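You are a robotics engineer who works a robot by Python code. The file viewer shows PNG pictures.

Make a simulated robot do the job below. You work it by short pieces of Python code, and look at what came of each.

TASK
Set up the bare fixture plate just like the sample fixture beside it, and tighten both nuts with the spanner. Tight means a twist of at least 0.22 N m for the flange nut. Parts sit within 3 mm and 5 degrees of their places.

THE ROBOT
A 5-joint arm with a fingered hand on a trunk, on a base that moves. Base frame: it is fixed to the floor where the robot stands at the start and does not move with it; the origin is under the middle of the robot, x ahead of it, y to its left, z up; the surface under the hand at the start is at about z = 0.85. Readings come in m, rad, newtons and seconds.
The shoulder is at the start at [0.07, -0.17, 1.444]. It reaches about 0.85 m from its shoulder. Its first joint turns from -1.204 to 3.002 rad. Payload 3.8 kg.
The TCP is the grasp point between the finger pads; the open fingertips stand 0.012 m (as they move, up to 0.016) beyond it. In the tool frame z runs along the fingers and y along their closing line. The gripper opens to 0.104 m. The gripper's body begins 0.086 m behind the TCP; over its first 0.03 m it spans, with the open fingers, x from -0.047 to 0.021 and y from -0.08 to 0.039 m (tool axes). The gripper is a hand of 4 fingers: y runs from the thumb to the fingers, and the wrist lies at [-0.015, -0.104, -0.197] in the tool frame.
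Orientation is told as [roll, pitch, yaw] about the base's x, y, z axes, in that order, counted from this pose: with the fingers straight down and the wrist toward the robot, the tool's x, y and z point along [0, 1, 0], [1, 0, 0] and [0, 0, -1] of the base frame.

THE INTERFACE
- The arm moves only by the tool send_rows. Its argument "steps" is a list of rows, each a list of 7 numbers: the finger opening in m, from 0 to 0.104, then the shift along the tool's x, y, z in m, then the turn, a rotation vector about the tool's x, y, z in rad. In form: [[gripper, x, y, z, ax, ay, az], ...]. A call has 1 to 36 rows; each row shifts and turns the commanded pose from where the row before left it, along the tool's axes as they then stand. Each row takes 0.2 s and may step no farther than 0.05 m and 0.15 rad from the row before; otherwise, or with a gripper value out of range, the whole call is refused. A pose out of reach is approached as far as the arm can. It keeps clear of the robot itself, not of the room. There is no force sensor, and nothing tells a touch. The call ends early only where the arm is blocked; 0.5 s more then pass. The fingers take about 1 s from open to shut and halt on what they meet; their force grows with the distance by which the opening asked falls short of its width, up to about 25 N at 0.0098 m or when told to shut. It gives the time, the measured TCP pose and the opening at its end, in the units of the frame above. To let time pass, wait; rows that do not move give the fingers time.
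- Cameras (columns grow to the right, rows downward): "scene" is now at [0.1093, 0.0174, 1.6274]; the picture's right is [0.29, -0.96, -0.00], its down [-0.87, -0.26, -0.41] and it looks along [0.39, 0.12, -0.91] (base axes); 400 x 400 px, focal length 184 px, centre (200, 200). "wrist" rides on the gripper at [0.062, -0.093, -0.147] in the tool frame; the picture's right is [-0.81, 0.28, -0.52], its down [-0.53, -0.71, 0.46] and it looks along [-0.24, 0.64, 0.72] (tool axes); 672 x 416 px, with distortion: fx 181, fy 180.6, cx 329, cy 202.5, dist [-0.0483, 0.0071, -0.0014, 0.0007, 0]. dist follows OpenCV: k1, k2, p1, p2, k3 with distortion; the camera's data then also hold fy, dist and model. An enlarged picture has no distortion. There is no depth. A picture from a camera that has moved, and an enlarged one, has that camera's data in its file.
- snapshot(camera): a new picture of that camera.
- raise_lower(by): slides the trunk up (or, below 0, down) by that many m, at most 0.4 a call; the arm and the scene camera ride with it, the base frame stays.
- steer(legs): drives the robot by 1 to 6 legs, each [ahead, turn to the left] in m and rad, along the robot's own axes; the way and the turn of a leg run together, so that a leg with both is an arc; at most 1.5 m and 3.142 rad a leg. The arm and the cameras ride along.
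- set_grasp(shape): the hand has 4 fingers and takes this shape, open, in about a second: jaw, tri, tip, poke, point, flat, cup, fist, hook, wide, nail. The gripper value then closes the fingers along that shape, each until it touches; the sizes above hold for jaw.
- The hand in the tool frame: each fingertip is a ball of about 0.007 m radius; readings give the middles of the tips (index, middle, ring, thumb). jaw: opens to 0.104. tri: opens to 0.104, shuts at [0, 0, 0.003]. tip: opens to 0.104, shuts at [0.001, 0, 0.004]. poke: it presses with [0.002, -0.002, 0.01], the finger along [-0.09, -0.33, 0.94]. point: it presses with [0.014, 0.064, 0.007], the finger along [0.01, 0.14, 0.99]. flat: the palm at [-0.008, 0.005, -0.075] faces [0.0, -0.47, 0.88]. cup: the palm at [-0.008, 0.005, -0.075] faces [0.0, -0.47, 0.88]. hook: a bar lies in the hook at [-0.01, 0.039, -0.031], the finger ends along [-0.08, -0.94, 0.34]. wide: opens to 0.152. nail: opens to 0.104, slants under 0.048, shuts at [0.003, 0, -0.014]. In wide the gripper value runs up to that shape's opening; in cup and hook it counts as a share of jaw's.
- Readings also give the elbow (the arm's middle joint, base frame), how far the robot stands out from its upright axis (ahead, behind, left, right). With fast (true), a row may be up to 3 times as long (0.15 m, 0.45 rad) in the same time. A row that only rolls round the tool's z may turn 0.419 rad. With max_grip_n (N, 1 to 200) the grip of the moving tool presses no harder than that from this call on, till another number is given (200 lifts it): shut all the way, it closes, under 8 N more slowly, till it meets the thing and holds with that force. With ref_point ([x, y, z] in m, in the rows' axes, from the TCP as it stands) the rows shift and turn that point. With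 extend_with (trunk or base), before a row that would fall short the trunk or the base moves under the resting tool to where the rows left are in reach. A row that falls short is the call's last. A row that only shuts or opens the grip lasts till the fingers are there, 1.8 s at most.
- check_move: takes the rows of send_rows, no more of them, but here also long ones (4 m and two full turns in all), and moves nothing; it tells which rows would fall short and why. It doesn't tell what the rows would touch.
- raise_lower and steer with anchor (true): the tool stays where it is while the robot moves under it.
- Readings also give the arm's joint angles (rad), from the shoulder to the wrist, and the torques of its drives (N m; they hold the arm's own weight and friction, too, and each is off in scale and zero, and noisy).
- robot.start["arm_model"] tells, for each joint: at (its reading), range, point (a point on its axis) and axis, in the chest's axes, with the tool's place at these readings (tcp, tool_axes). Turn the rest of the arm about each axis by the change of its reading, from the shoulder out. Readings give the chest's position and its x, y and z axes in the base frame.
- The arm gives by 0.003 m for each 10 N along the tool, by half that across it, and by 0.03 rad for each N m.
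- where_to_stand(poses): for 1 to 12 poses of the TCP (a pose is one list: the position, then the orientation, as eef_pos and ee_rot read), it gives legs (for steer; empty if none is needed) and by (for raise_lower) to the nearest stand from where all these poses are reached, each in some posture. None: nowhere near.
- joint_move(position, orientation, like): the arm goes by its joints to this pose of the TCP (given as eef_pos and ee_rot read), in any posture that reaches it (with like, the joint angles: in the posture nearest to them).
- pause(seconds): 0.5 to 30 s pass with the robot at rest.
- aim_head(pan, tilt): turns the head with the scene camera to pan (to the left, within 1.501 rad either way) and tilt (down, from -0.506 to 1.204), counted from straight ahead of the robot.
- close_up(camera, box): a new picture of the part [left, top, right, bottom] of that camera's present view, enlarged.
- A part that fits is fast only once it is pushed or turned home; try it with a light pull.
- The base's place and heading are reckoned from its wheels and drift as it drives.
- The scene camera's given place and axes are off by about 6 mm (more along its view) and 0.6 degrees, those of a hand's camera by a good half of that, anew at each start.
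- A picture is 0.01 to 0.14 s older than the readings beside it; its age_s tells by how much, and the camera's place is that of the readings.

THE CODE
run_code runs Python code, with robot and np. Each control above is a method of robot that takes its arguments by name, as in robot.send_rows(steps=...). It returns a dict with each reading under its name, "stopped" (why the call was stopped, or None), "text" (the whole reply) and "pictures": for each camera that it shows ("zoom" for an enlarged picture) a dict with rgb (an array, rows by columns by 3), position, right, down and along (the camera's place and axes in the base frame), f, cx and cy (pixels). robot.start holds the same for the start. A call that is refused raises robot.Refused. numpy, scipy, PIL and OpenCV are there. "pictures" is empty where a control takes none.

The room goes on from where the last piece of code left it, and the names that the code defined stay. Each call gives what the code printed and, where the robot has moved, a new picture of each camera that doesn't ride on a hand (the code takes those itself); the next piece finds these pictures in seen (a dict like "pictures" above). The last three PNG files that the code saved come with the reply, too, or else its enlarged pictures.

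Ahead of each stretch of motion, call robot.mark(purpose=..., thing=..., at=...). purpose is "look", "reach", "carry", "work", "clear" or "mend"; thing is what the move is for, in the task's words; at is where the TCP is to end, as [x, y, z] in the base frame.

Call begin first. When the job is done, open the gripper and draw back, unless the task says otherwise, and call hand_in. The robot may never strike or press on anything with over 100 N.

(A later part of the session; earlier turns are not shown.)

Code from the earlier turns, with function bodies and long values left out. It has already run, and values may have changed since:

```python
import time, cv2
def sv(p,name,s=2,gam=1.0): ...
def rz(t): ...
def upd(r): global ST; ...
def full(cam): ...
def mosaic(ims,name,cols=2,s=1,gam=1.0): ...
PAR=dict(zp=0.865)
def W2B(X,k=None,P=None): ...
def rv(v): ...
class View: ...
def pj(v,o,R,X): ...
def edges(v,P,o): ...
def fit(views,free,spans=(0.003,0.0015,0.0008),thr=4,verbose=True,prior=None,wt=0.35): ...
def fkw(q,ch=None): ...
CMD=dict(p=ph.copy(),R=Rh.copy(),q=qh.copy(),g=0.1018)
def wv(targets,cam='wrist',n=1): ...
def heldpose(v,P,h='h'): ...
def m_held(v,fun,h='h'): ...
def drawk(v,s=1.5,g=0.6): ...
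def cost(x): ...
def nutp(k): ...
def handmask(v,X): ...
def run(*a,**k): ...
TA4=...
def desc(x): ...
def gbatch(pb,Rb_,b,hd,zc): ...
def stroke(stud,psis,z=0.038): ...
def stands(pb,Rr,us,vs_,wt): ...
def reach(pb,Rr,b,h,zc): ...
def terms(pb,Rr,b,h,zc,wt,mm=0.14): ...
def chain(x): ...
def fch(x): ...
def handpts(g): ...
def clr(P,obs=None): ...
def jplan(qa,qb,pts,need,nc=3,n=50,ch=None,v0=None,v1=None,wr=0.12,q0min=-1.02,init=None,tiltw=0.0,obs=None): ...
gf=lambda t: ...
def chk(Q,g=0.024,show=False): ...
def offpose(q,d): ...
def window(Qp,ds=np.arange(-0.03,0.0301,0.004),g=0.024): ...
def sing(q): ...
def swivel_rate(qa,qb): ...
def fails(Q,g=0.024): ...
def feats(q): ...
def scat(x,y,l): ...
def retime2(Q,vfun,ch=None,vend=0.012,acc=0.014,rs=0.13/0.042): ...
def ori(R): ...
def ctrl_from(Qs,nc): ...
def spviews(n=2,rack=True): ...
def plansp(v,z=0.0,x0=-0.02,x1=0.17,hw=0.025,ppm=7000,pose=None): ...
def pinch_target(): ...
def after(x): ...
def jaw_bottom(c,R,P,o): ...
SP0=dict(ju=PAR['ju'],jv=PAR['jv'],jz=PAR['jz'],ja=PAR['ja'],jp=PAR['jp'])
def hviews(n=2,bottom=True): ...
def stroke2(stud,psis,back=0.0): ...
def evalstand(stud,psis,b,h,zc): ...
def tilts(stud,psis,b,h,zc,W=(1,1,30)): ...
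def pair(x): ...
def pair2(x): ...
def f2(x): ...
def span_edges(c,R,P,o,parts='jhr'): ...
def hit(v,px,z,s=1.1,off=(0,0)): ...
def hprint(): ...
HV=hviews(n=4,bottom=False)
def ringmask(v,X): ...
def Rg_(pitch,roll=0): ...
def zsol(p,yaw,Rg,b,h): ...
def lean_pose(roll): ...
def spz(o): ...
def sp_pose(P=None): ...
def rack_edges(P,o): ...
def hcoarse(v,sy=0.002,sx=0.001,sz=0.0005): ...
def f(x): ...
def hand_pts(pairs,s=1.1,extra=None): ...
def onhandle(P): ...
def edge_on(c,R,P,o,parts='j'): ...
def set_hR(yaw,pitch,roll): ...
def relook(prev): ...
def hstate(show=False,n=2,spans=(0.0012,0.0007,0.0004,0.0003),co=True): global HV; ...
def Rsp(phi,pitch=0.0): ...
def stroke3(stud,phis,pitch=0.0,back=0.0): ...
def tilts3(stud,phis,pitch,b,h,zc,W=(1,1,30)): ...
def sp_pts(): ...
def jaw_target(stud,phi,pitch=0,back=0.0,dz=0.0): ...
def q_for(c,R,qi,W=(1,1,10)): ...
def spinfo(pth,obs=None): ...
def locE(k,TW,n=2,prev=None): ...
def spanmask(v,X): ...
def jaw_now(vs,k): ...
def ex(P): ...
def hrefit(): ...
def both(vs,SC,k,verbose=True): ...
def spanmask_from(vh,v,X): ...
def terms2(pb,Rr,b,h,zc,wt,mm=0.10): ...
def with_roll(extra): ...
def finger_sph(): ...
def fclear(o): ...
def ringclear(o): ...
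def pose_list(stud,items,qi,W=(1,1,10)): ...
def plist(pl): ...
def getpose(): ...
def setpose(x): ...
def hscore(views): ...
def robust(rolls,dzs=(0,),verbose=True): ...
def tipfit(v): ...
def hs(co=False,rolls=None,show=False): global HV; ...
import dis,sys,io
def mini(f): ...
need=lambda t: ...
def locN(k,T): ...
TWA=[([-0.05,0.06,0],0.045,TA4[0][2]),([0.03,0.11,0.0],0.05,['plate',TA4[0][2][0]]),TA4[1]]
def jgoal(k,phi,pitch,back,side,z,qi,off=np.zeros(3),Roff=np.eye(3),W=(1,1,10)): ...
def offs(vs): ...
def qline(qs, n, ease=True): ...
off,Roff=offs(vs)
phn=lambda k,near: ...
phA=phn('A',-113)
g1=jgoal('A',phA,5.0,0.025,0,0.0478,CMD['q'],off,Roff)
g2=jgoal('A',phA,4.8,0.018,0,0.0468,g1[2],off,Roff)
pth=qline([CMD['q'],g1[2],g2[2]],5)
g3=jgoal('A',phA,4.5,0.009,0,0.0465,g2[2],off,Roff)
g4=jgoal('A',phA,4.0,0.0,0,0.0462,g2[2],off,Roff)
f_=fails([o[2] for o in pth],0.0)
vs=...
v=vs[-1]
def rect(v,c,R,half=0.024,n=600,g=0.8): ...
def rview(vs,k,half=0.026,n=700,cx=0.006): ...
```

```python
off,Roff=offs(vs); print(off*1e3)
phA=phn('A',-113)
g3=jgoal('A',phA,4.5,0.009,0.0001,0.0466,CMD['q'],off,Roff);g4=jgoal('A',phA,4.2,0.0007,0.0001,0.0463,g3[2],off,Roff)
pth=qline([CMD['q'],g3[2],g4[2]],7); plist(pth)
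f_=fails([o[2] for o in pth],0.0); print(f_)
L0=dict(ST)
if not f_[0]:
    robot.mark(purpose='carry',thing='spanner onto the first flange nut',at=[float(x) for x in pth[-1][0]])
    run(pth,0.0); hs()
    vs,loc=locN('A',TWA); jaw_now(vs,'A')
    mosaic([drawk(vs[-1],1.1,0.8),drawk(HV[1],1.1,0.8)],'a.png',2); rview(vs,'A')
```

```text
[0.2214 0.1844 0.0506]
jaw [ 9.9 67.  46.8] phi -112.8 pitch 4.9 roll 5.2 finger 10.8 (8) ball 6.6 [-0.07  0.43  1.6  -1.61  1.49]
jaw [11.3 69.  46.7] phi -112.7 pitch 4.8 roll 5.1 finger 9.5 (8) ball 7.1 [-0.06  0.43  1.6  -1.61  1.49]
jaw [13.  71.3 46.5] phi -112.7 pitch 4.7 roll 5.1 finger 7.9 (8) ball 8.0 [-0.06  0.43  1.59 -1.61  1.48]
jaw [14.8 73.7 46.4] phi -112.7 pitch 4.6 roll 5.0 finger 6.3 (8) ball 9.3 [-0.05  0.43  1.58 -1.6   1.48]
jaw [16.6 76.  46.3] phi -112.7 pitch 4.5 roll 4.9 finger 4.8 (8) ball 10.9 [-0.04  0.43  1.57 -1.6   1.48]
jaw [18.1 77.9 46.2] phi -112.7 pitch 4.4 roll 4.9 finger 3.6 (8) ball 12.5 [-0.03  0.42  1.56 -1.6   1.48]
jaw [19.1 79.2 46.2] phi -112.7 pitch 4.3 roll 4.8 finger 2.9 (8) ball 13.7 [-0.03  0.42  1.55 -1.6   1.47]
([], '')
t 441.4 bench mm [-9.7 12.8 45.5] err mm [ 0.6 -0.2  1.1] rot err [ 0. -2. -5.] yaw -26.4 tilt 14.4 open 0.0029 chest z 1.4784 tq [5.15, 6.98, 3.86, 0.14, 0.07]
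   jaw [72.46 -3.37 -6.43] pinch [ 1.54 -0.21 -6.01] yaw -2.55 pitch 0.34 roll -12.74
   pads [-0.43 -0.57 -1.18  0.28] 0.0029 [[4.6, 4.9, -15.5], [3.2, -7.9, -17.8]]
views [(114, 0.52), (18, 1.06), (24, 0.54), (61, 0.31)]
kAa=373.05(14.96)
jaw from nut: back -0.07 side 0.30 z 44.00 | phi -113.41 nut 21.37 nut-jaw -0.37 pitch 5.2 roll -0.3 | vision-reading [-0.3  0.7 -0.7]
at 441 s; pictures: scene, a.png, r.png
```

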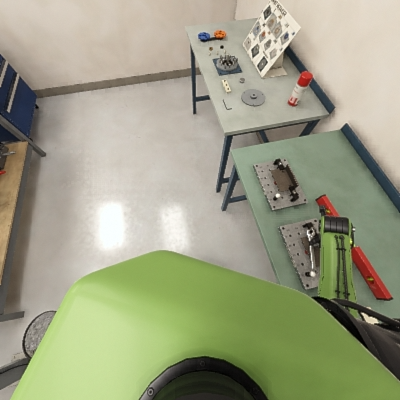

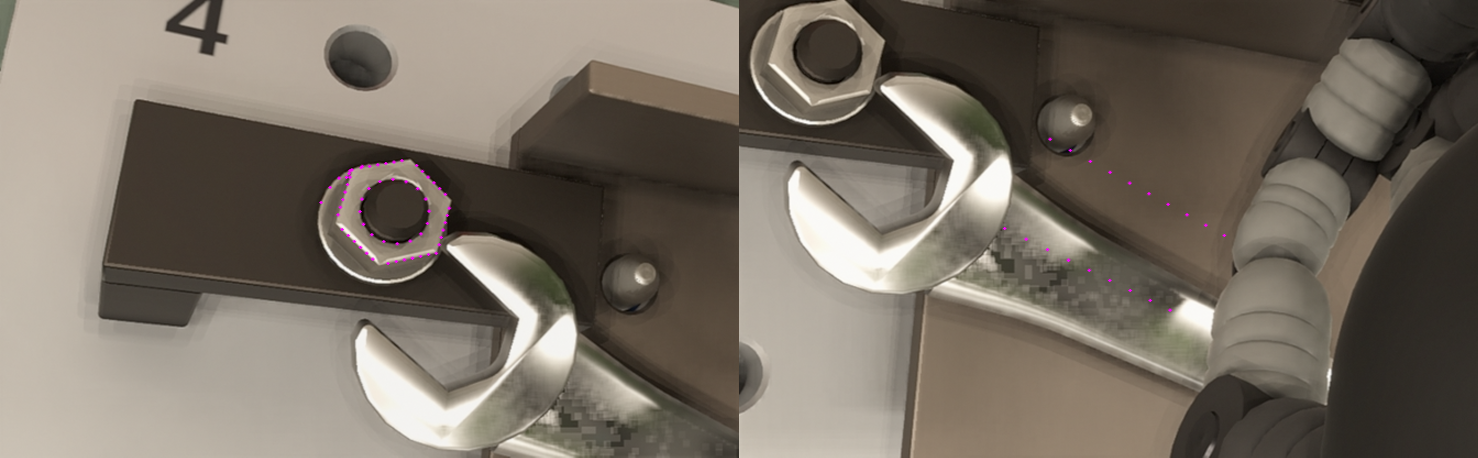

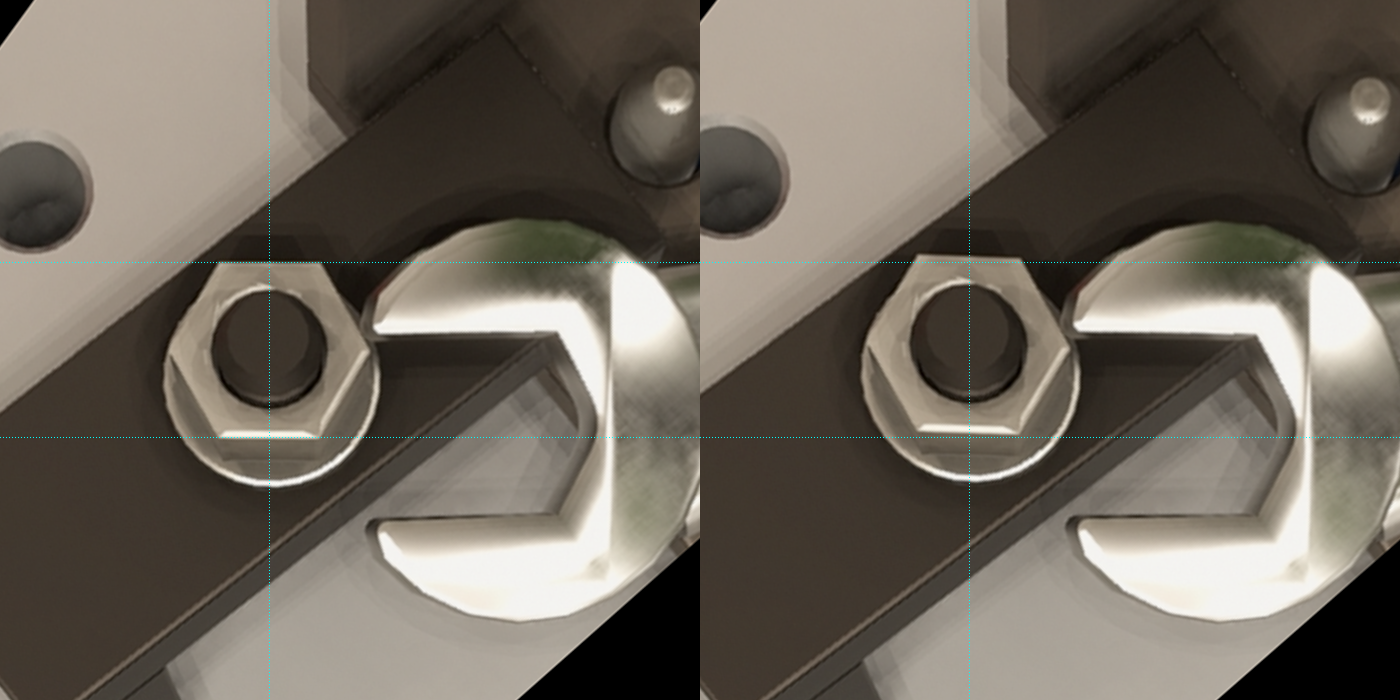

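```python
w_=full('wrist'); sv(w_,'w.png',2)
print(ST['opening'],ST['fingertips'])
t_=wv([([-0.03,-0.03,0.031],0.07,['pwork']),([-0.05,-0.08,0.035],0.03,['pwork'])],n=2)
mosaic([drawk(v,1.1,0.8) for v in t_],'a.png',2)
s_=wv([([-0.02,0.0,0.03],0.13,['plate'])],'scene',n=2); mosaic([drawk(s_[0],2,0.8)],'s.png',1)
```

```text
0.0029 [[0.0046, 0.0049, -0.0155], [-0.0092, -0.0027, -0.0574], [-0.0252, -0.004, -0.0656], [0.0032, -0.0079, -0.0178]]
at 441 s; pictures: w.png, a.png, s.png
```

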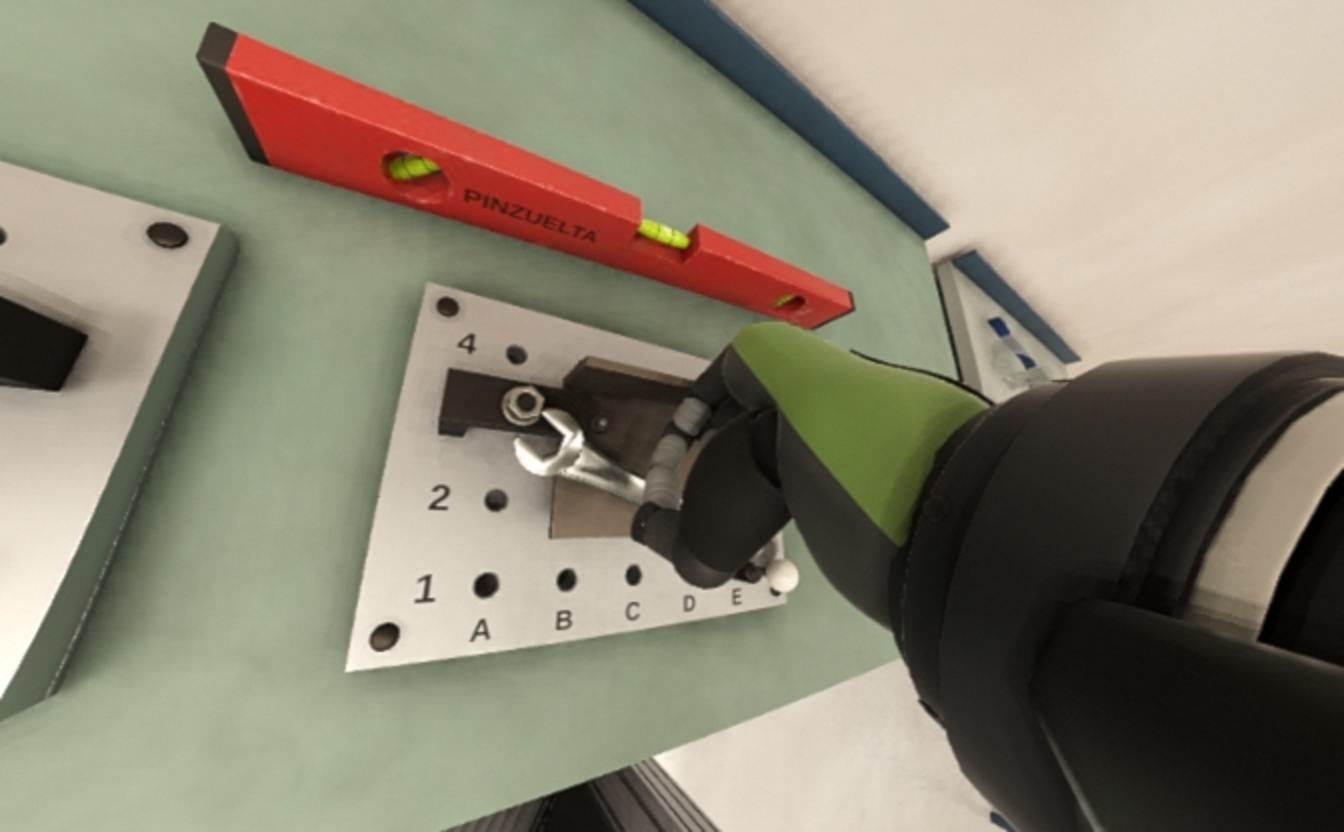

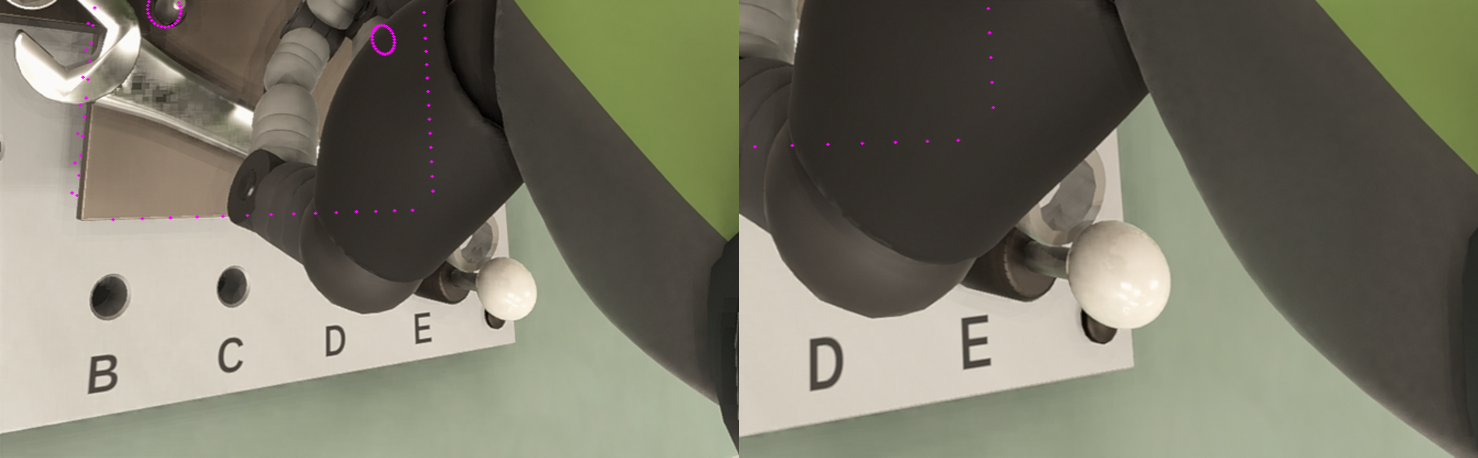

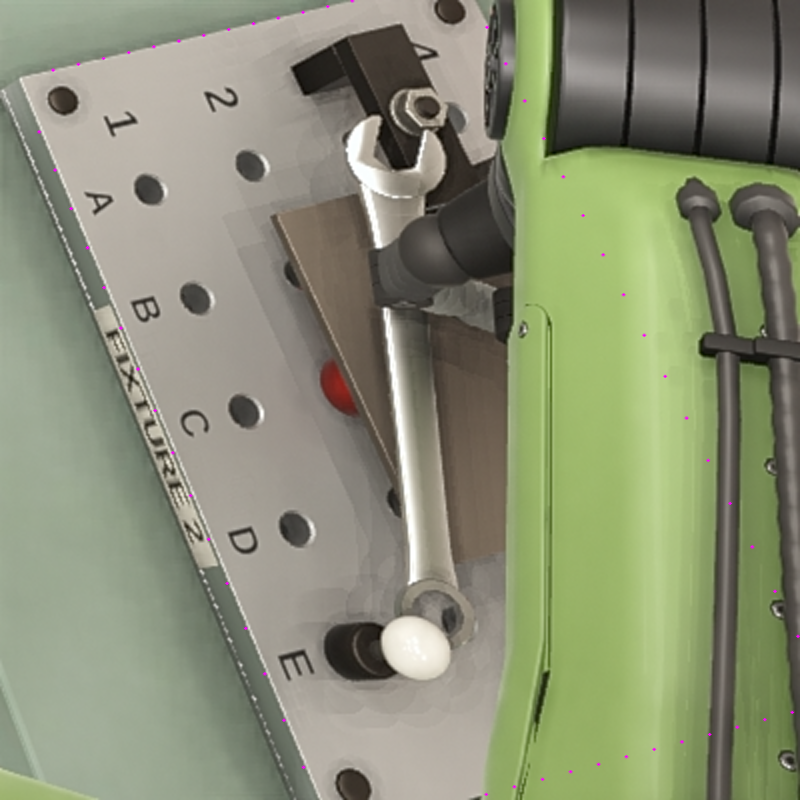

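```python
for n in ['robust','hviews','setpose','getpose','heldpose','tipfit','finger_sph','tool_for']:
    try: mini(globals()[n])
    except Exception as e: print(n,e)
print([ (v.objs) for v in HV]); print(SP0)
```

```text
== robust 
 
 
 np .array HP get_iter k swap build_list0 swap get_iter for_iter ->k PAR k [] list_append jump_backwar end_for pop_top swap ->k call1 ->x0 hR + NULL call0 ->R0_ href + NULL call0 ->j0, j0 R0_ build_list0 (0.151, 0, 0) list_extend @ + ->r0 build_list0 ->out getpose + NULL call0 5 [] ->roll0 
 rolls get_iter for_iter ->ro 
 dzs get_iter for_iter ->dj 
 PAR .update zip + NULL HP x0 call2 call1 pop_top j0, j0 cam - np .linalg .norm j0 cam - call1 / dj * + ->j r0 cam - np .linalg .norm r0 cam - call1 / ->u 
 least_squares + NULL j r0 u build_tuple3 <code object <lambda> at 0x7fa47cc66760, make_functio set_function 0.0 build_list1 call2 .x 0 [] ->t r0 u t * + j - 0.151 / ->d 
 rv + NULL np .cross R0_ None None build_slice2 0 build_tuple2 [] d call2 call1 R0_ @ rv + NULL np .radians ro, roll0 - call1 unary_negati 0 0 build_list3 call1 @ ->R logR + NULL R FL .T @ call1 ->w PAR .update j 0 [] j 1 [] j 2 [] w 0 [] w 1 [] w 2 [] ('hx', 'hy', 'hz', 'ha', 'hb', 'hc') call6 pop_top 
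 hcoarse + NULL HV 0 [] 0.0008 0.0005 0.0002 call4 pop_top 
 fit + NULL HV 0 [] HV 2 [] build_list2 0.005 0.005 0.003 0.1 0.1 0.1 ('hx', 'hy', 'hz', 'ha', 'hb', 'hc') build_const_6 (0.0008, 0.0005, 0.0003, 0.0002) 2.0 False ('thr', 'verbose') call5 pop_top 
 out .append hscore + NULL HV 0 [] 2 build_tuple2 HV 2 [] 1 build_tuple2 build_list2 call1 HP get_iter k swap build_list0 swap get_iter for_iter ->k PAR k [] list_append jump_backwar end_for pop_top swap ->k getpose + NULL call0 build_tuple3 call1 pop_top jump_backwar 
 end_for pop_top jump_backwar 
 end_for pop_top 
 out .sort <code object <lambda> at 0x7fa47cd15a70, make_functio ('key',) call1 pop_top 
 verbose to_bool pop_jump_if_ 
 out None 5 binary_slice get_iter for_iter ->o print + NULL '%.2f' o 0 [] % o 2 [] build_list0 (1000.0, 1000.0, 1000.0, 1, 1, 1) list_extend * .round 1 call1 call2 pop_top jump_backwar end_for pop_top 
 PAR .update zip + NULL HP out 0 [] 1 [] call2 call1 pop_top hprint + NULL call0 pop_top return_const 
 swap pop_top 
 swap ->k reraise 
 swap pop_top 
 swap ->k reraise
  -- inner <lambda> 
    
    np .linalg .norm r0 u t 0 [] * + j - call1 0.151 - return_value
  -- inner <lambda> 
    a 0 [] return_value
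== hviews 
 
 W2B + NULL meas + NULL call0 0 [] call1 rz + NULL PAR 'sa' STAND format_simpl build_string2 [] unary_negati call1 meas + NULL call0 1 [] @ ->Rt, tb tb, Rt href + NULL call0 @ + ->c, Rt hR + NULL call0 @ ->R 
 wv + NULL c, R build_list0 (0.008, 0, 0) list_extend @ + 0.018 build_list0 build_tuple3 c, R build_list0 (0.045, 0, 0) list_extend @ + 0.025 build_list0 build_tuple3 c, R build_list0 (0.15, 0, 0) list_extend @ + 0.015 build_list0 build_tuple3 build_list3 n ('n',) call2 ->vs 
 zip + NULL vs 'jhr' call2 get_iter for_iter unpack_seque ->v, pt 
 m_held + NULL v <code object <lambda> at 0x7fa47cd157d0, make_functio pt call1 call2 build_list1 v ->objs handmask v ->keep jump_backwar 
 end_for pop_top 
 bottom to_bool pop_jump_if_ vs 0 [] .objs .append m_held + NULL vs 0 [] jaw_bottom call2 call1 pop_top 
 None vs 2 [] ->keep 
 vs return_value
  -- inner <lambda> 
    
    pt build_tuple1 <code object <lambda> at 0x7fa47ce316b0, make_functio set_function return_value
== setpose 
 
 set_hR + NULL x 3 None binary_slice call0 pop_top np .array x None 3 binary_slice call1 hR + NULL call0 build_list0 (0.071, 0, 0) list_extend @ - ->j PAR .update j 0 [] j 1 [] j 2 [] ('hx', 'hy', 'hz') call3 pop_top return_const
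== getpose 
 
 hR + NULL call0 ->R np .r_ href + NULL call0 R build_list0 (0.071, 0, 0) list_extend @ + np .degrees np .arctan2 R (1, 0) [] unary_negati R (0, 0) [] unary_negati call2 call1 np .degrees np .arcsin R (2, 0) [] call1 call1 np .degrees np .arcsin R (2, 1) [] call1 call1 build_tuple4 [] return_value
== heldpose 
 
 v .toolb P call1 unpack_seque ->p_, R_ p_, R_ P, h 'x' + [] P, h 'y' + [] P, h 'z' + [] build_list3 @ + R_ rv + NULL P, h 'a' + [] P, h 'b' + [] P, h 'c' + [] build_list3 call1 @ FL @ build_tuple2 return_value
== tipfit 
 
 v .toolb call0 unpack_seque ->t_, R_ v .camb PAR call1 unpack_seque ->o, Rc build_list0 ->out 
 (('fi', 0, 0.2, 2.6, 0.0073), ('ft', 3,  get_iter for_iter unpack_seque ->nm, j ->a0, a1 ->r_ 
 PAR .update nm 'a' + 0.0 nm 'b' + 0.0 build_map2 call1 pop_top t_, R_ np .array build_list0 (0.0035, 0.0095, -0.0142) list_extend 0 0 build_list0 (0.003, -0.0135, -0.0146) list_extend build_list4 j [] call1 @ + ->c0, c0 o - np .linalg .norm c0, o - call1 / ->w, Rc None None build_slice2 0 build_tuple2 [] w, w Rc None None build_slice2 0 build_tuple2 [] @ * - ->e1, e1 np .linalg .norm e1 call1 /= ->e1 np .cross w, e1 call2 ->e2 
 fixcam + NULL View + NULL v .p 'wrist' STAND v .pose c0, e1 e2, w nm, a0 a1, r_ build_tuple8 <code object <lambda> at 0x7fa47d155a70, make_functio set_function build_list1 call5 v .st call2 ->vv None vv ->keep 
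 fit + NULL vv build_list1 nm 'a' + 0.002 nm 'b' + 0.002 build_map2 (0.0012, 0.0006, 0.0004) 2.0 False ('thr', 'verbose') call5 pop_top out PAR nm 'a' + [] 1000.0 * PAR nm 'b' + [] 1000.0 * build_list2 += ->out jump_backwar 
 end_for pop_top 
 np .round out 2 call2 return_value
  -- inner <lambda> 
    e_circ + NULL c0, e1 P, nm 'a' + [] * + e2, P nm 'b' + [] * + r_ 20 a0, a1 'max' np .stack e1, e2 w build_list3 1 call2 call7 build_list1 return_value
== finger_sph 
 
 np .array ST 'fingertips' [] call1 ->ft, ft 0 [] ft 3 [] ->th, i 
 np .linspace 0 1 4 call3 get_iter t swap build_list0 swap get_iter for_iter ->t, i t np .array build_list0 (0, 0.017, -0.004) list_extend call1 * + 0.0072 0.001 t * + build_tuple2 list_append jump_backwar end_for pop_top swap ->t np .linspace 0 1 6 call3 get_iter t swap build_list0 swap get_iter for_iter ->t, i build_list0 (0, 0.017, -0.004) list_extend + t np .array build_list0 (0, 0.012, -0.022) list_extend call1 * + 0.009 build_tuple2 list_append jump_backwar end_for pop_top swap ->t + ->sp 
 sp np .linspace 0 1 5 call3 get_iter t swap build_list0 swap get_iter for_iter ->t, th t np .array build_list0 (0, -0.024, -0.008) list_extend call1 * + 0.0085 0.002 t * + build_tuple2 list_append jump_backwar end_for pop_top swap ->t np .linspace 0 1 4 call3 get_iter t swap build_list0 swap get_iter for_iter ->t, th build_list0 (0, -0.024, -0.008) list_extend + t np .array build_list0 (0, -0.005, -0.03) list_extend call1 * + 0.012 build_tuple2 list_append jump_backwar end_for pop_top swap ->t + += ->sp 
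 sp, i build_list0 (0, -0.004, 0.008) list_extend + 0.0015 build_tuple2 th build_list0 (0, 0.005, 0.009) list_extend + 0.0015 build_tuple2 build_list2 (-0.009, -0.026) get_iter x y z swap build_list0 swap get_iter for_iter ->x ((0.012, -0.036), (0.034, -0.036)) get_iter get_iter for_iter unpack_seque ->y, z np .array x, y z build_list3 call1 0.009 build_tuple2 list_append jump_backwar end_for pop_top jump_backwar end_for pop_top swap ->z ->y ->x + += ->sp 
 np .array sp get_iter s swap build_list0 swap get_iter for_iter ->s, s 0 [] list_append jump_backwar end_for pop_top swap ->s call1 np .array sp get_iter s swap build_list0 swap get_iter for_iter ->s, s 1 [] list_append jump_backwar end_for pop_top swap ->s call1 build_tuple2 return_value 
 swap pop_top 
 swap ->t reraise 
 swap pop_top 
 swap ->t reraise 
 swap pop_top 
 swap ->t reraise 
 swap pop_top 
 swap ->t reraise 
 swap pop_top 
 swap ->z ->y ->x reraise 
 swap pop_top 
 swap ->s reraise 
 swap pop_top 
 swap ->s reraise
== tool_for 
 
 rz + NULL PAR 'sa' STAND format_simpl build_string2 [] call1 Rpb @ hR + NULL call0 .T @ ->Rt B2W + NULL cb call1 Rt href + NULL call0 @ - Rt build_tuple2 return_value
[[<function m_held.<locals>.<lambda> at 0x7fa47cdb4540>], [<function m_held.<locals>.<lambda> at 0x7fa47cbaa480>], [<function m_held.<locals>.<lambda> at 0x7fa47cbaa5c0>]]
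{'ju': 0.1687136797028109, 'jv': -0.42457958371993104, 'jz': -0.01752237714750767, 'ja': -1.5050126369391352, 'jp': -0.0115}
at 441 s; pictures: none, as the robot has not moved
```

```python
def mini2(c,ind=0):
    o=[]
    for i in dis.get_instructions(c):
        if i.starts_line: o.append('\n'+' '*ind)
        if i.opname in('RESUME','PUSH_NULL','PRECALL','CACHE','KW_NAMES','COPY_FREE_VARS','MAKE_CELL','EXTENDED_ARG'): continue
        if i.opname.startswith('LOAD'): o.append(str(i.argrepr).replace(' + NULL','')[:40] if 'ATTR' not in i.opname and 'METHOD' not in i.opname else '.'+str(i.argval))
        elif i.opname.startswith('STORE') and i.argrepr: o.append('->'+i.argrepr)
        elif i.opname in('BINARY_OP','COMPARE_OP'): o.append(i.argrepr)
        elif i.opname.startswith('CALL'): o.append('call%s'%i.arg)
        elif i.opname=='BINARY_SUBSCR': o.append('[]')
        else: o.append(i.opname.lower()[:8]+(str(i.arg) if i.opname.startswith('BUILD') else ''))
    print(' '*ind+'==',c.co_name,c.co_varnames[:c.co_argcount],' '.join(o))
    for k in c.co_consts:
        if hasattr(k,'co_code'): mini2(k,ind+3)
mini2(m_held.__code__); mini2(hviews.__code__.co_consts[[hasattr(k,'co_code') for k in hviews.__code__.co_consts].index(True)])
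mini2(edges.__code__); mini2(View.toolb.__code__); mini2(View.camb.__code__)
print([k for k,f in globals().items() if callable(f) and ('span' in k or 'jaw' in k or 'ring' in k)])
```

```text
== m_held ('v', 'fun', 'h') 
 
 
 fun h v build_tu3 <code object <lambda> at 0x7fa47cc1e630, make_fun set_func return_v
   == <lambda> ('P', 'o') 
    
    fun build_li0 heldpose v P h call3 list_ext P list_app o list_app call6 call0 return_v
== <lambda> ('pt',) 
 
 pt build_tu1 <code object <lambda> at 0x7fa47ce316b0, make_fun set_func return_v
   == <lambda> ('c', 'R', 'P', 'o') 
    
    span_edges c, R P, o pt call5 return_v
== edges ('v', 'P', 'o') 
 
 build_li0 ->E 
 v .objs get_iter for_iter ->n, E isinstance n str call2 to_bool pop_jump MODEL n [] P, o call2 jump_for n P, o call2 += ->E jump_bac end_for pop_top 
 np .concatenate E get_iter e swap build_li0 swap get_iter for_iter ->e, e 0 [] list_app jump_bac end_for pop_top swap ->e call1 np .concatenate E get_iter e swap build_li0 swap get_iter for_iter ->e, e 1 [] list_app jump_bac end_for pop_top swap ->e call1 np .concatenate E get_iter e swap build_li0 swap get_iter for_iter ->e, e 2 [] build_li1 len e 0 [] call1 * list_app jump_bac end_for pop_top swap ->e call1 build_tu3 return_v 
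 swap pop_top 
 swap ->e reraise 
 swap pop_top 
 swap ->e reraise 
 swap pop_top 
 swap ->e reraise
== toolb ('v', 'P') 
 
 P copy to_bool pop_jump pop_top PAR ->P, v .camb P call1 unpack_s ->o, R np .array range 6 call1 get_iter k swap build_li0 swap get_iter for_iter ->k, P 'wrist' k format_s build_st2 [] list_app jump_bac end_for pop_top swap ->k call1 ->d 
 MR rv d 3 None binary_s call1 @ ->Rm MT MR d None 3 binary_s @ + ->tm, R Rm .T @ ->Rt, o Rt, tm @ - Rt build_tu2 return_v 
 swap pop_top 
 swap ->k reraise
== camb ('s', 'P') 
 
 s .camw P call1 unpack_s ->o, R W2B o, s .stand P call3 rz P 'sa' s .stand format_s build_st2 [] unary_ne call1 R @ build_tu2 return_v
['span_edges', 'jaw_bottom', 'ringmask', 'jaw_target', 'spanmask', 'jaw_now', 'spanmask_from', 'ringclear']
at 441 s; pictures: none, as the robot has not moved
```

```python
def lpose(P):
    return np.array([P['lu'],P['lv'],P['lz']]), rz(P['lf'])@rv([0,-P['lp'],0])@rv([P['lr'],0,0])
def m_lie(pt): return lambda P,o: span_edges(*lpose(P),P,o,pt)
LP=['lu','lv','lz','lf','lp','lr']
def lprint(): 
    c,R=lpose(PAR); print('jaw',(c*1e3).round(2),'mid',((c+R@[0.071,0,0])*1e3).round(1),'ring',((c+R@[0.151,0,0])*1e3).round(1),'phi %.2f pitch %.2f roll %.2f'%tuple(np.degrees([PAR['lf'],PAR['lp'],PAR['lr']])))
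n_=nutp('A'); c0=n_+rz(np.radians(-128.2))@[0.0174,-0.0055,0]
PAR.update(lu=c0[0],lv=c0[1],lz=0.0432,lf=np.radians(-112.5),lp=np.radians(-4.5),lr=np.radians(0.))
def lviews(n=2):
    c,R=lpose(PAR)
    w=wv([([-0.05,0.06,0],0.045,TA4[0][2]),TA4[1],(nutp('A')+[0,0,0.003],0.016,['nutA']),(c+R@[0.004,0,0],0.018,[m_lie('j')]),(c+R@[0.04,0,0],0.025,[m_lie('h')])],n=n)
    s=wv([([-0.05,0.02,0.0],0.11,['plate',TA4[0][2][0]]),(c+R@[0.005,0,0],0.04,[m_lie('j'),'nutA']),(c+R@[0.12,0,0],0.045,[m_lie('r'),m_lie('h')])],'scene',n=n)
    for v in w: v.keep=handmask
    return w,s
w,s=lviews()
lw={f'n{w[0].pose}_{j}':0.003 for j in range(6)}; ls={f'n{s[0].pose}_{j}':0.004 for j in range(6)}
fit(w[:3],{**lw,'kAa':.05},(0.001,0.0005,0.0003),prior={j:0 for j in lw},thr=2.5)
print(np.degrees(PAR['kAa']))
mosaic([drawk(v,1.0,0.8) for v in w[2:]]+[cv2.resize(drawk(v,1.5,0.8),(672,672))[128:544] for v in s],'a.png',2)
```

```text
views [(113, 0.57), (24, 0.53), (81, 0.5)]
kAa=368.63(15.24)
21.120924133789007
at 441 s; pictures: a.png
```

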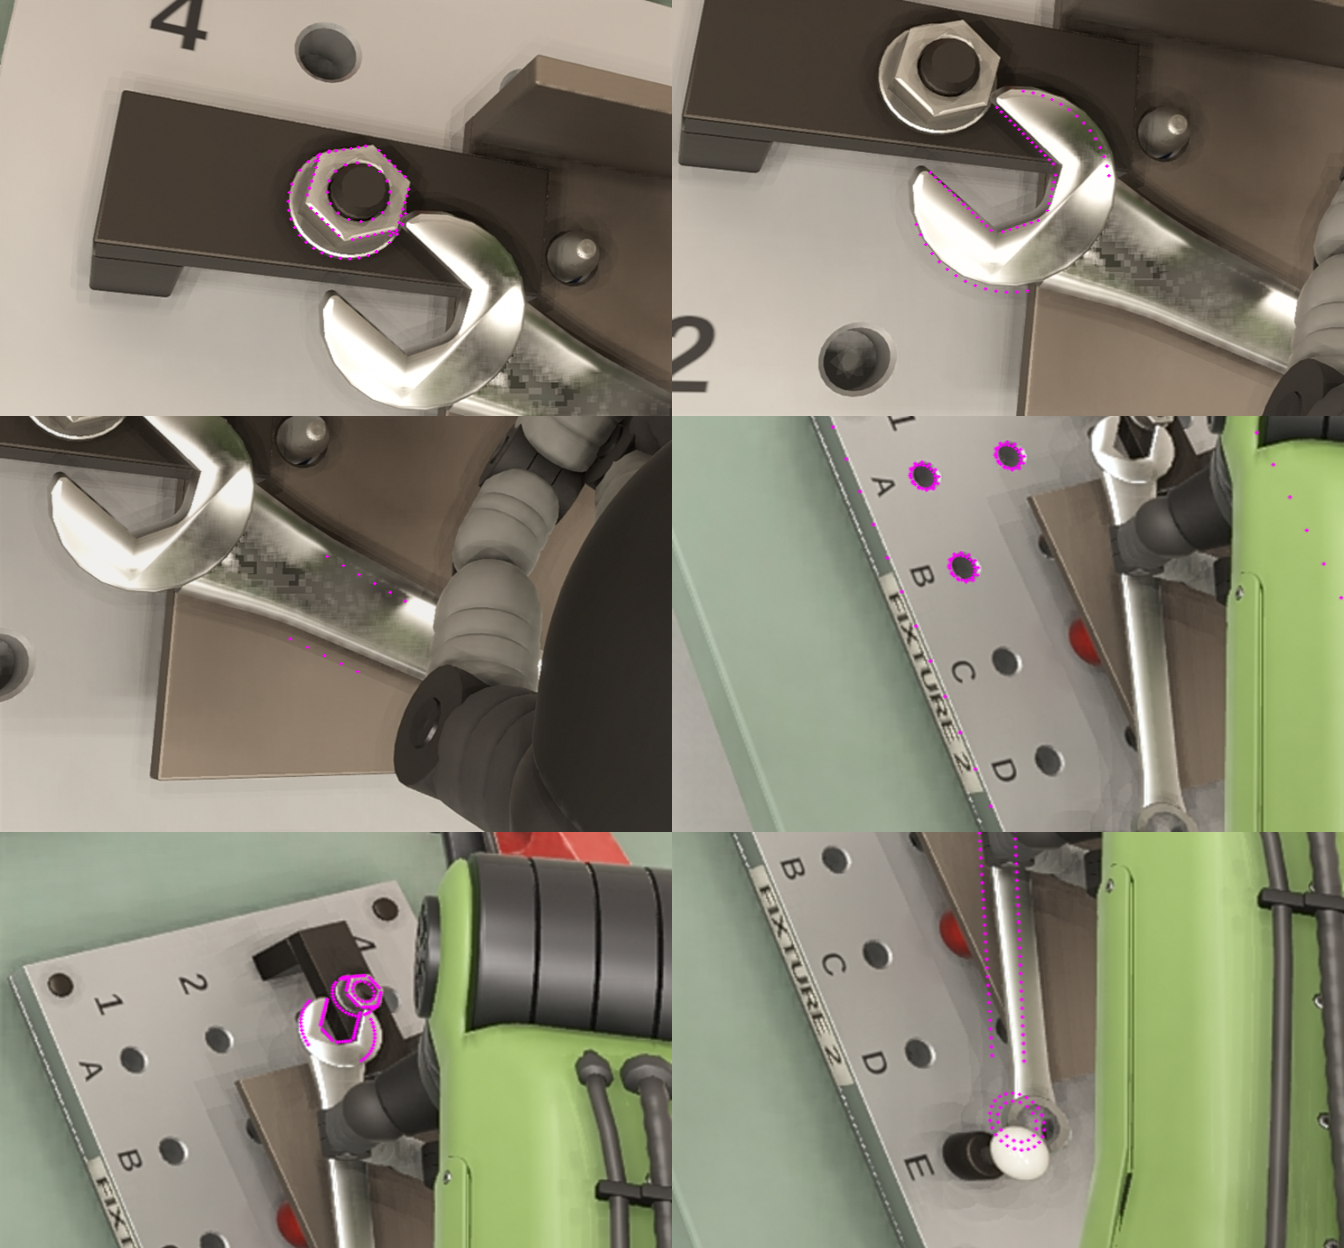

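```python
def ballmask(v,X,r=0.0108):
    o,_=v.camb(PAR); b=np.array([-0.06,-0.08,0.039]); d=X-o; d=d/np.linalg.norm(d,axis=1)[:,None]
    return np.linalg.norm(np.cross(d,b-o),axis=1)>r
def along(X): 
    c,R=lpose(PAR); return (X-c)@R[:,0]
s[2].keep=lambda v,X: ballmask(v,X)&(along(X)>0.06)
s[0].keep=lambda v,X: X[:,0]<-0.015
s[1].objs=[m_lie('j'),'nutA']
fit([s[0]],ls,(0.002,0.001),prior={j:0 for j in ls},thr=2.5)
PAR.update(lf=np.radians(-110.0),lu=PAR['lu']+0.0003,lv=PAR['lv']-0.0003)
fr={'lu':.003,'lv':.003,'lz':.002,'lf':.05,'lp':.03,'lr':.1}
fit(w[3:]+s[1:],fr,(0.002,0.0012,0.0008,0.0005,0.0003),thr=2.0); lprint()
mosaic([drawk(v,1.0,0.8) for v in w[3:]]+[cv2.resize(drawk(v,1.5,0.8),(672,672))[128:544] for v in s[1:]],'a.png',2)
```

```text
views [(114, 0.78)]

views [(66, 1.01), (12, 2.32), (149, 1.03), (69, 1.01)]
lu=6.18(0.05)  lv=68.25(0.07)  lz=40.92(0.19)  lf=-1941.56(2.57)  lp=-18.63(5.06)  lr=278.54(13.40)
jaw [ 6.18 68.25 40.92] mid [-19.5   2.1  39.6] ring [-48.5 -72.5  38.1] phi -111.24 pitch -1.07 roll 15.96
at 441 s; pictures: a.png
```

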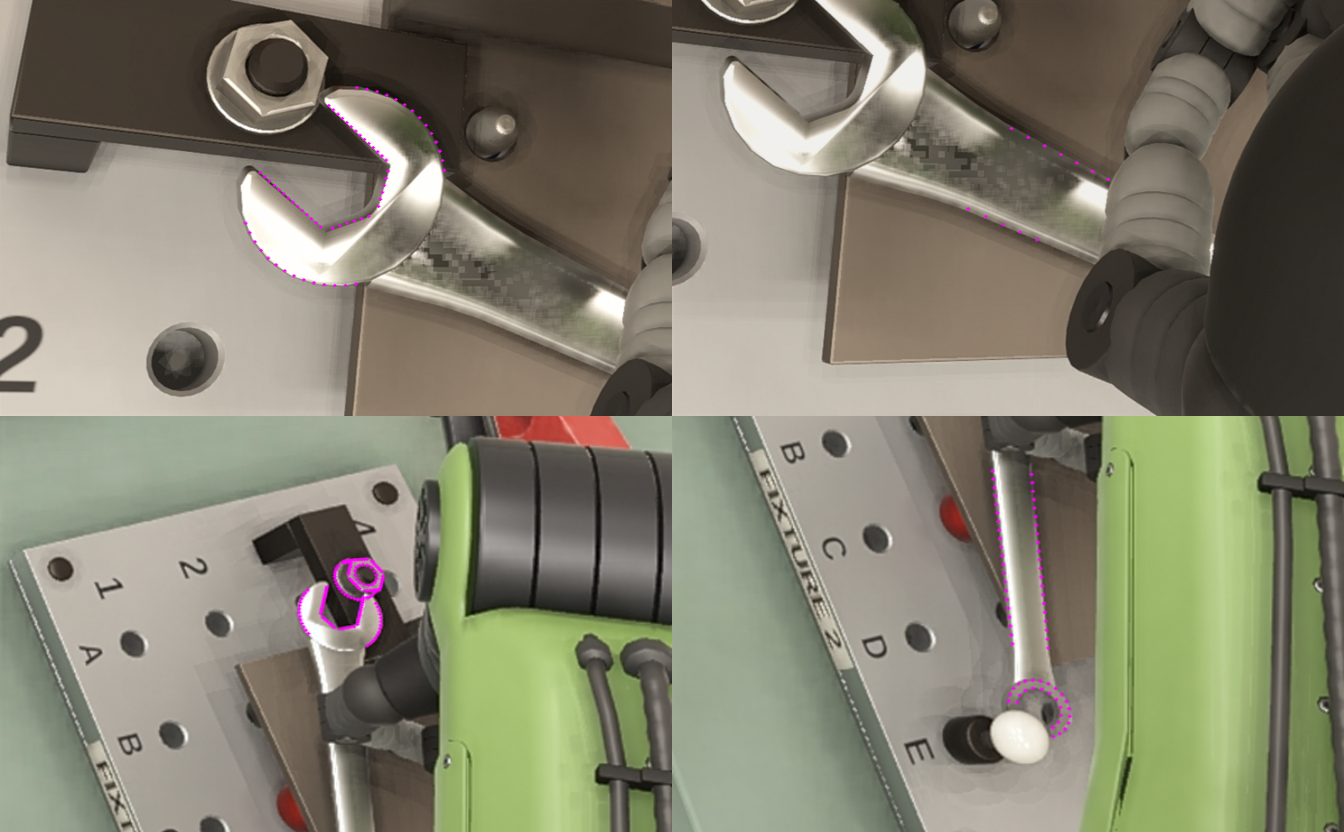

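```python
wr_=wv([([-0.045,-0.072,0.030],0.018,[m_lie('r')])],n=3)
for j in range(6): PAR[f'n{wr_[0].pose}_{j}']=PAR[f'n{w[0].pose}_{j}']
def tri2(v1,u1,v2,u2):
    A=np.zeros((3,3));b=np.zeros(3)
    for v,u in((v1,u1),(v2,u2)):
        o,R=v.camb(PAR); d=R@np.array([(u[0]-v.p['cx'])/v.p['f'],(u[1]-v.p['cy'])/v.p['f'],1]); d/=np.linalg.norm(d)
        M=np.eye(3)-np.outer(d,d); A+=M; b+=M@o
    return np.linalg.solve(A,b)
PAR.update(lz=0.0425,lp=np.radians(-5),lr=np.radians(8),lf=np.radians(-109.5),lu=0.0066,lv=0.068)
wr_[0].keep=None
s2=wv([([-0.043,-0.07,0.03],0.02,[m_lie('r')]),([0.006,0.068,0.043],0.02,[m_lie('j')])],'scene',n=3)
for j in range(6): PAR[f'n{s2[0].pose}_{j}']=PAR[f'n{s[0].pose}_{j}']
mosaic([drawk(wr_[0],2,0.8)],'a.png',1); mosaic([drawk(v,2,0.8) for v in s2],'b.png',2)
```

```text
at 441 s; pictures: a.png, b.png
```

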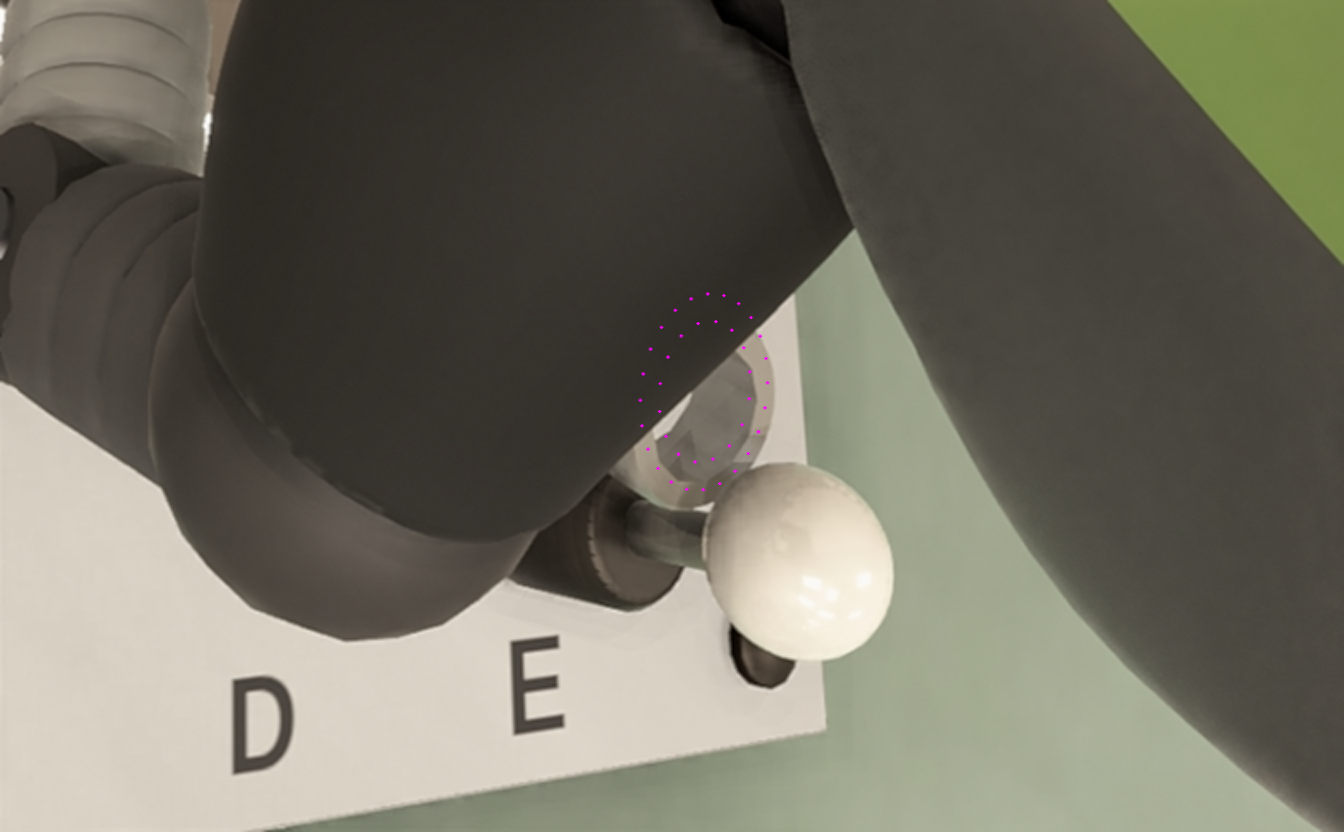

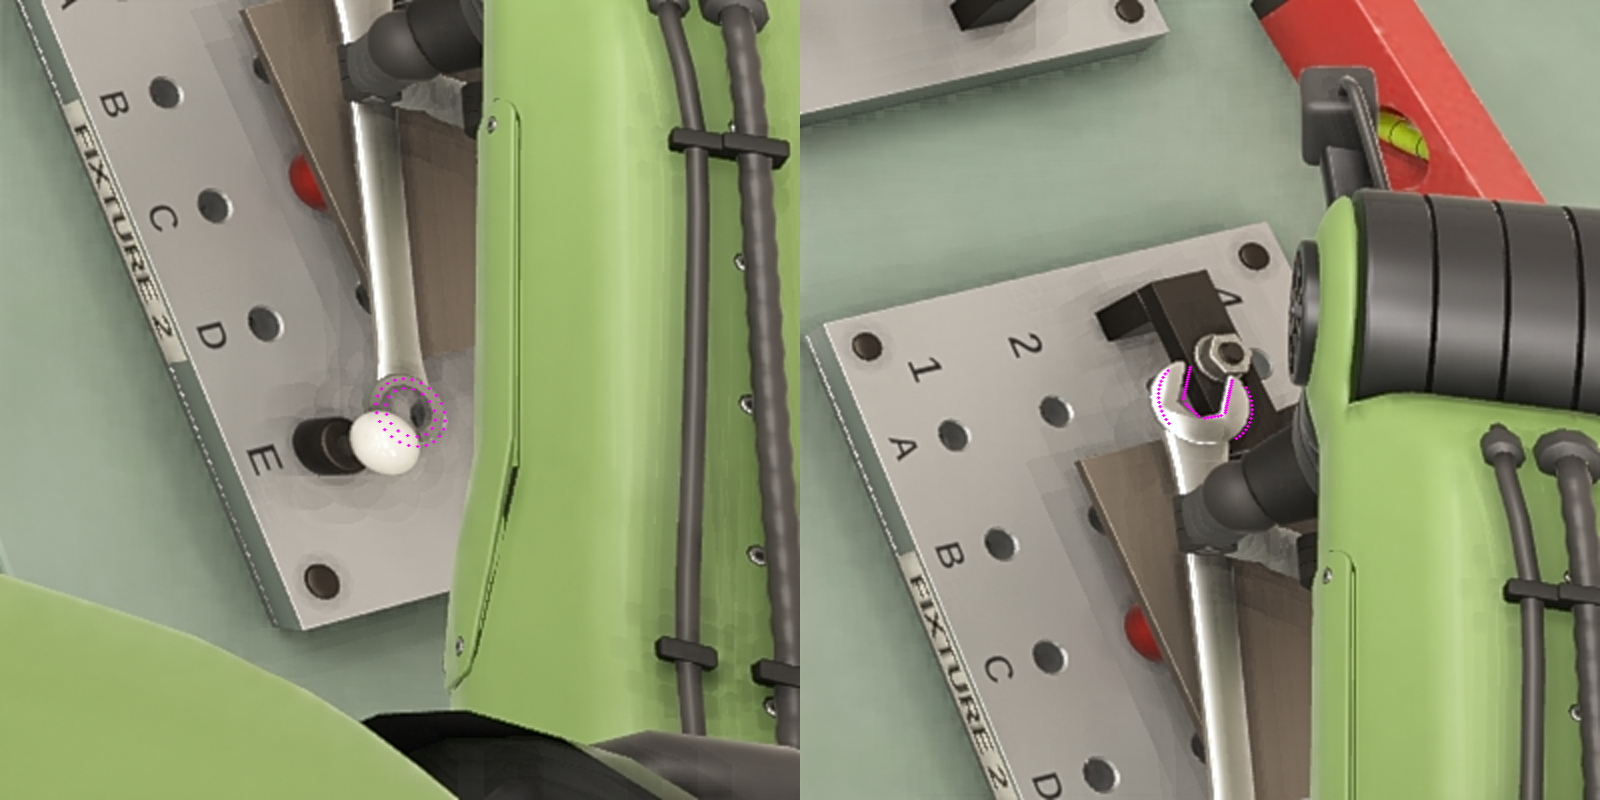

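```python
def rk(v,X):
    o,R=v.camb(PAR); u=pj(v,o,R,X)*2; return (u[:,0]+u[:,1]*1.02>1110)&ballmask(v,X)
wr_[0].keep=rk
res=[]
for r0 in(0,8,16):
  for z0 in (0.041,0.043):
    PAR.update(lz=z0,lp=np.radians(-4),lr=np.radians(r0),lf=np.radians(-110),lu=0.006,lv=0.068)
    fit(w[3:]+s[1:]+wr_,fr,(0.002,0.0012,0.0008,0.0005,0.0003),thr=2.0,verbose=False); lprint()
fit(w[3:]+s[1:]+wr_,fr,(0.0005,0.0003),thr=2.0); lprint()
mosaic([drawk(v,1.0,0.8) for v in w[3:]+wr_]+[cv2.resize(drawk(v,1.5,0.8),(672,672))[128:544] for v in s[1:]],'a.png',2)
```

```text
jaw [ 6.25 68.71 41.35] mid [-17.5   2.   36.3] ring [-44.3 -73.2  30.5] phi -109.60 pitch -4.11 roll 16.86
jaw [ 6.06 68.45 41.12] mid [-17.4   1.6  36.1] ring [-43.9 -73.6  30.4] phi -109.36 pitch -4.09 roll 12.90
jaw [ 6.25 68.73 41.41] mid [-17.5   2.   36.3] ring [-44.2 -73.2  30.5] phi -109.58 pitch -4.14 roll 17.53
jaw [ 6.27 68.45 41.04] mid [-18.5   2.   37.8] ring [-46.4 -72.9  34.2] phi -110.43 pitch -2.58 roll 16.14
jaw [ 6.02 68.58 41.91] mid [-17.5   1.8  36.4] ring [-44.1 -73.4  30.1] phi -109.43 pitch -4.49 roll 19.78
jaw [ 5.98 68.49 41.75] mid [-18.6   2.   38.2] ring [-46.3 -73.   34.1] phi -110.27 pitch -2.91 roll 18.73
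views [(67, 1.02), (12, 1.02), (149, 0.95), (69, 1.23), (9, 1.42)]
lu=5.96(0.05)  lv=68.50(0.06)  lz=41.81(0.18)  lf=-1924.67(0.78)  lp=-50.34(1.35)  lr=325.66(11.16)
jaw [ 5.96 68.5  41.81] mid [-18.6   2.   38.2] ring [-46.3 -73.   34.2] phi -110.28 pitch -2.88 roll 18.66
at 441 s; pictures: a.png
```

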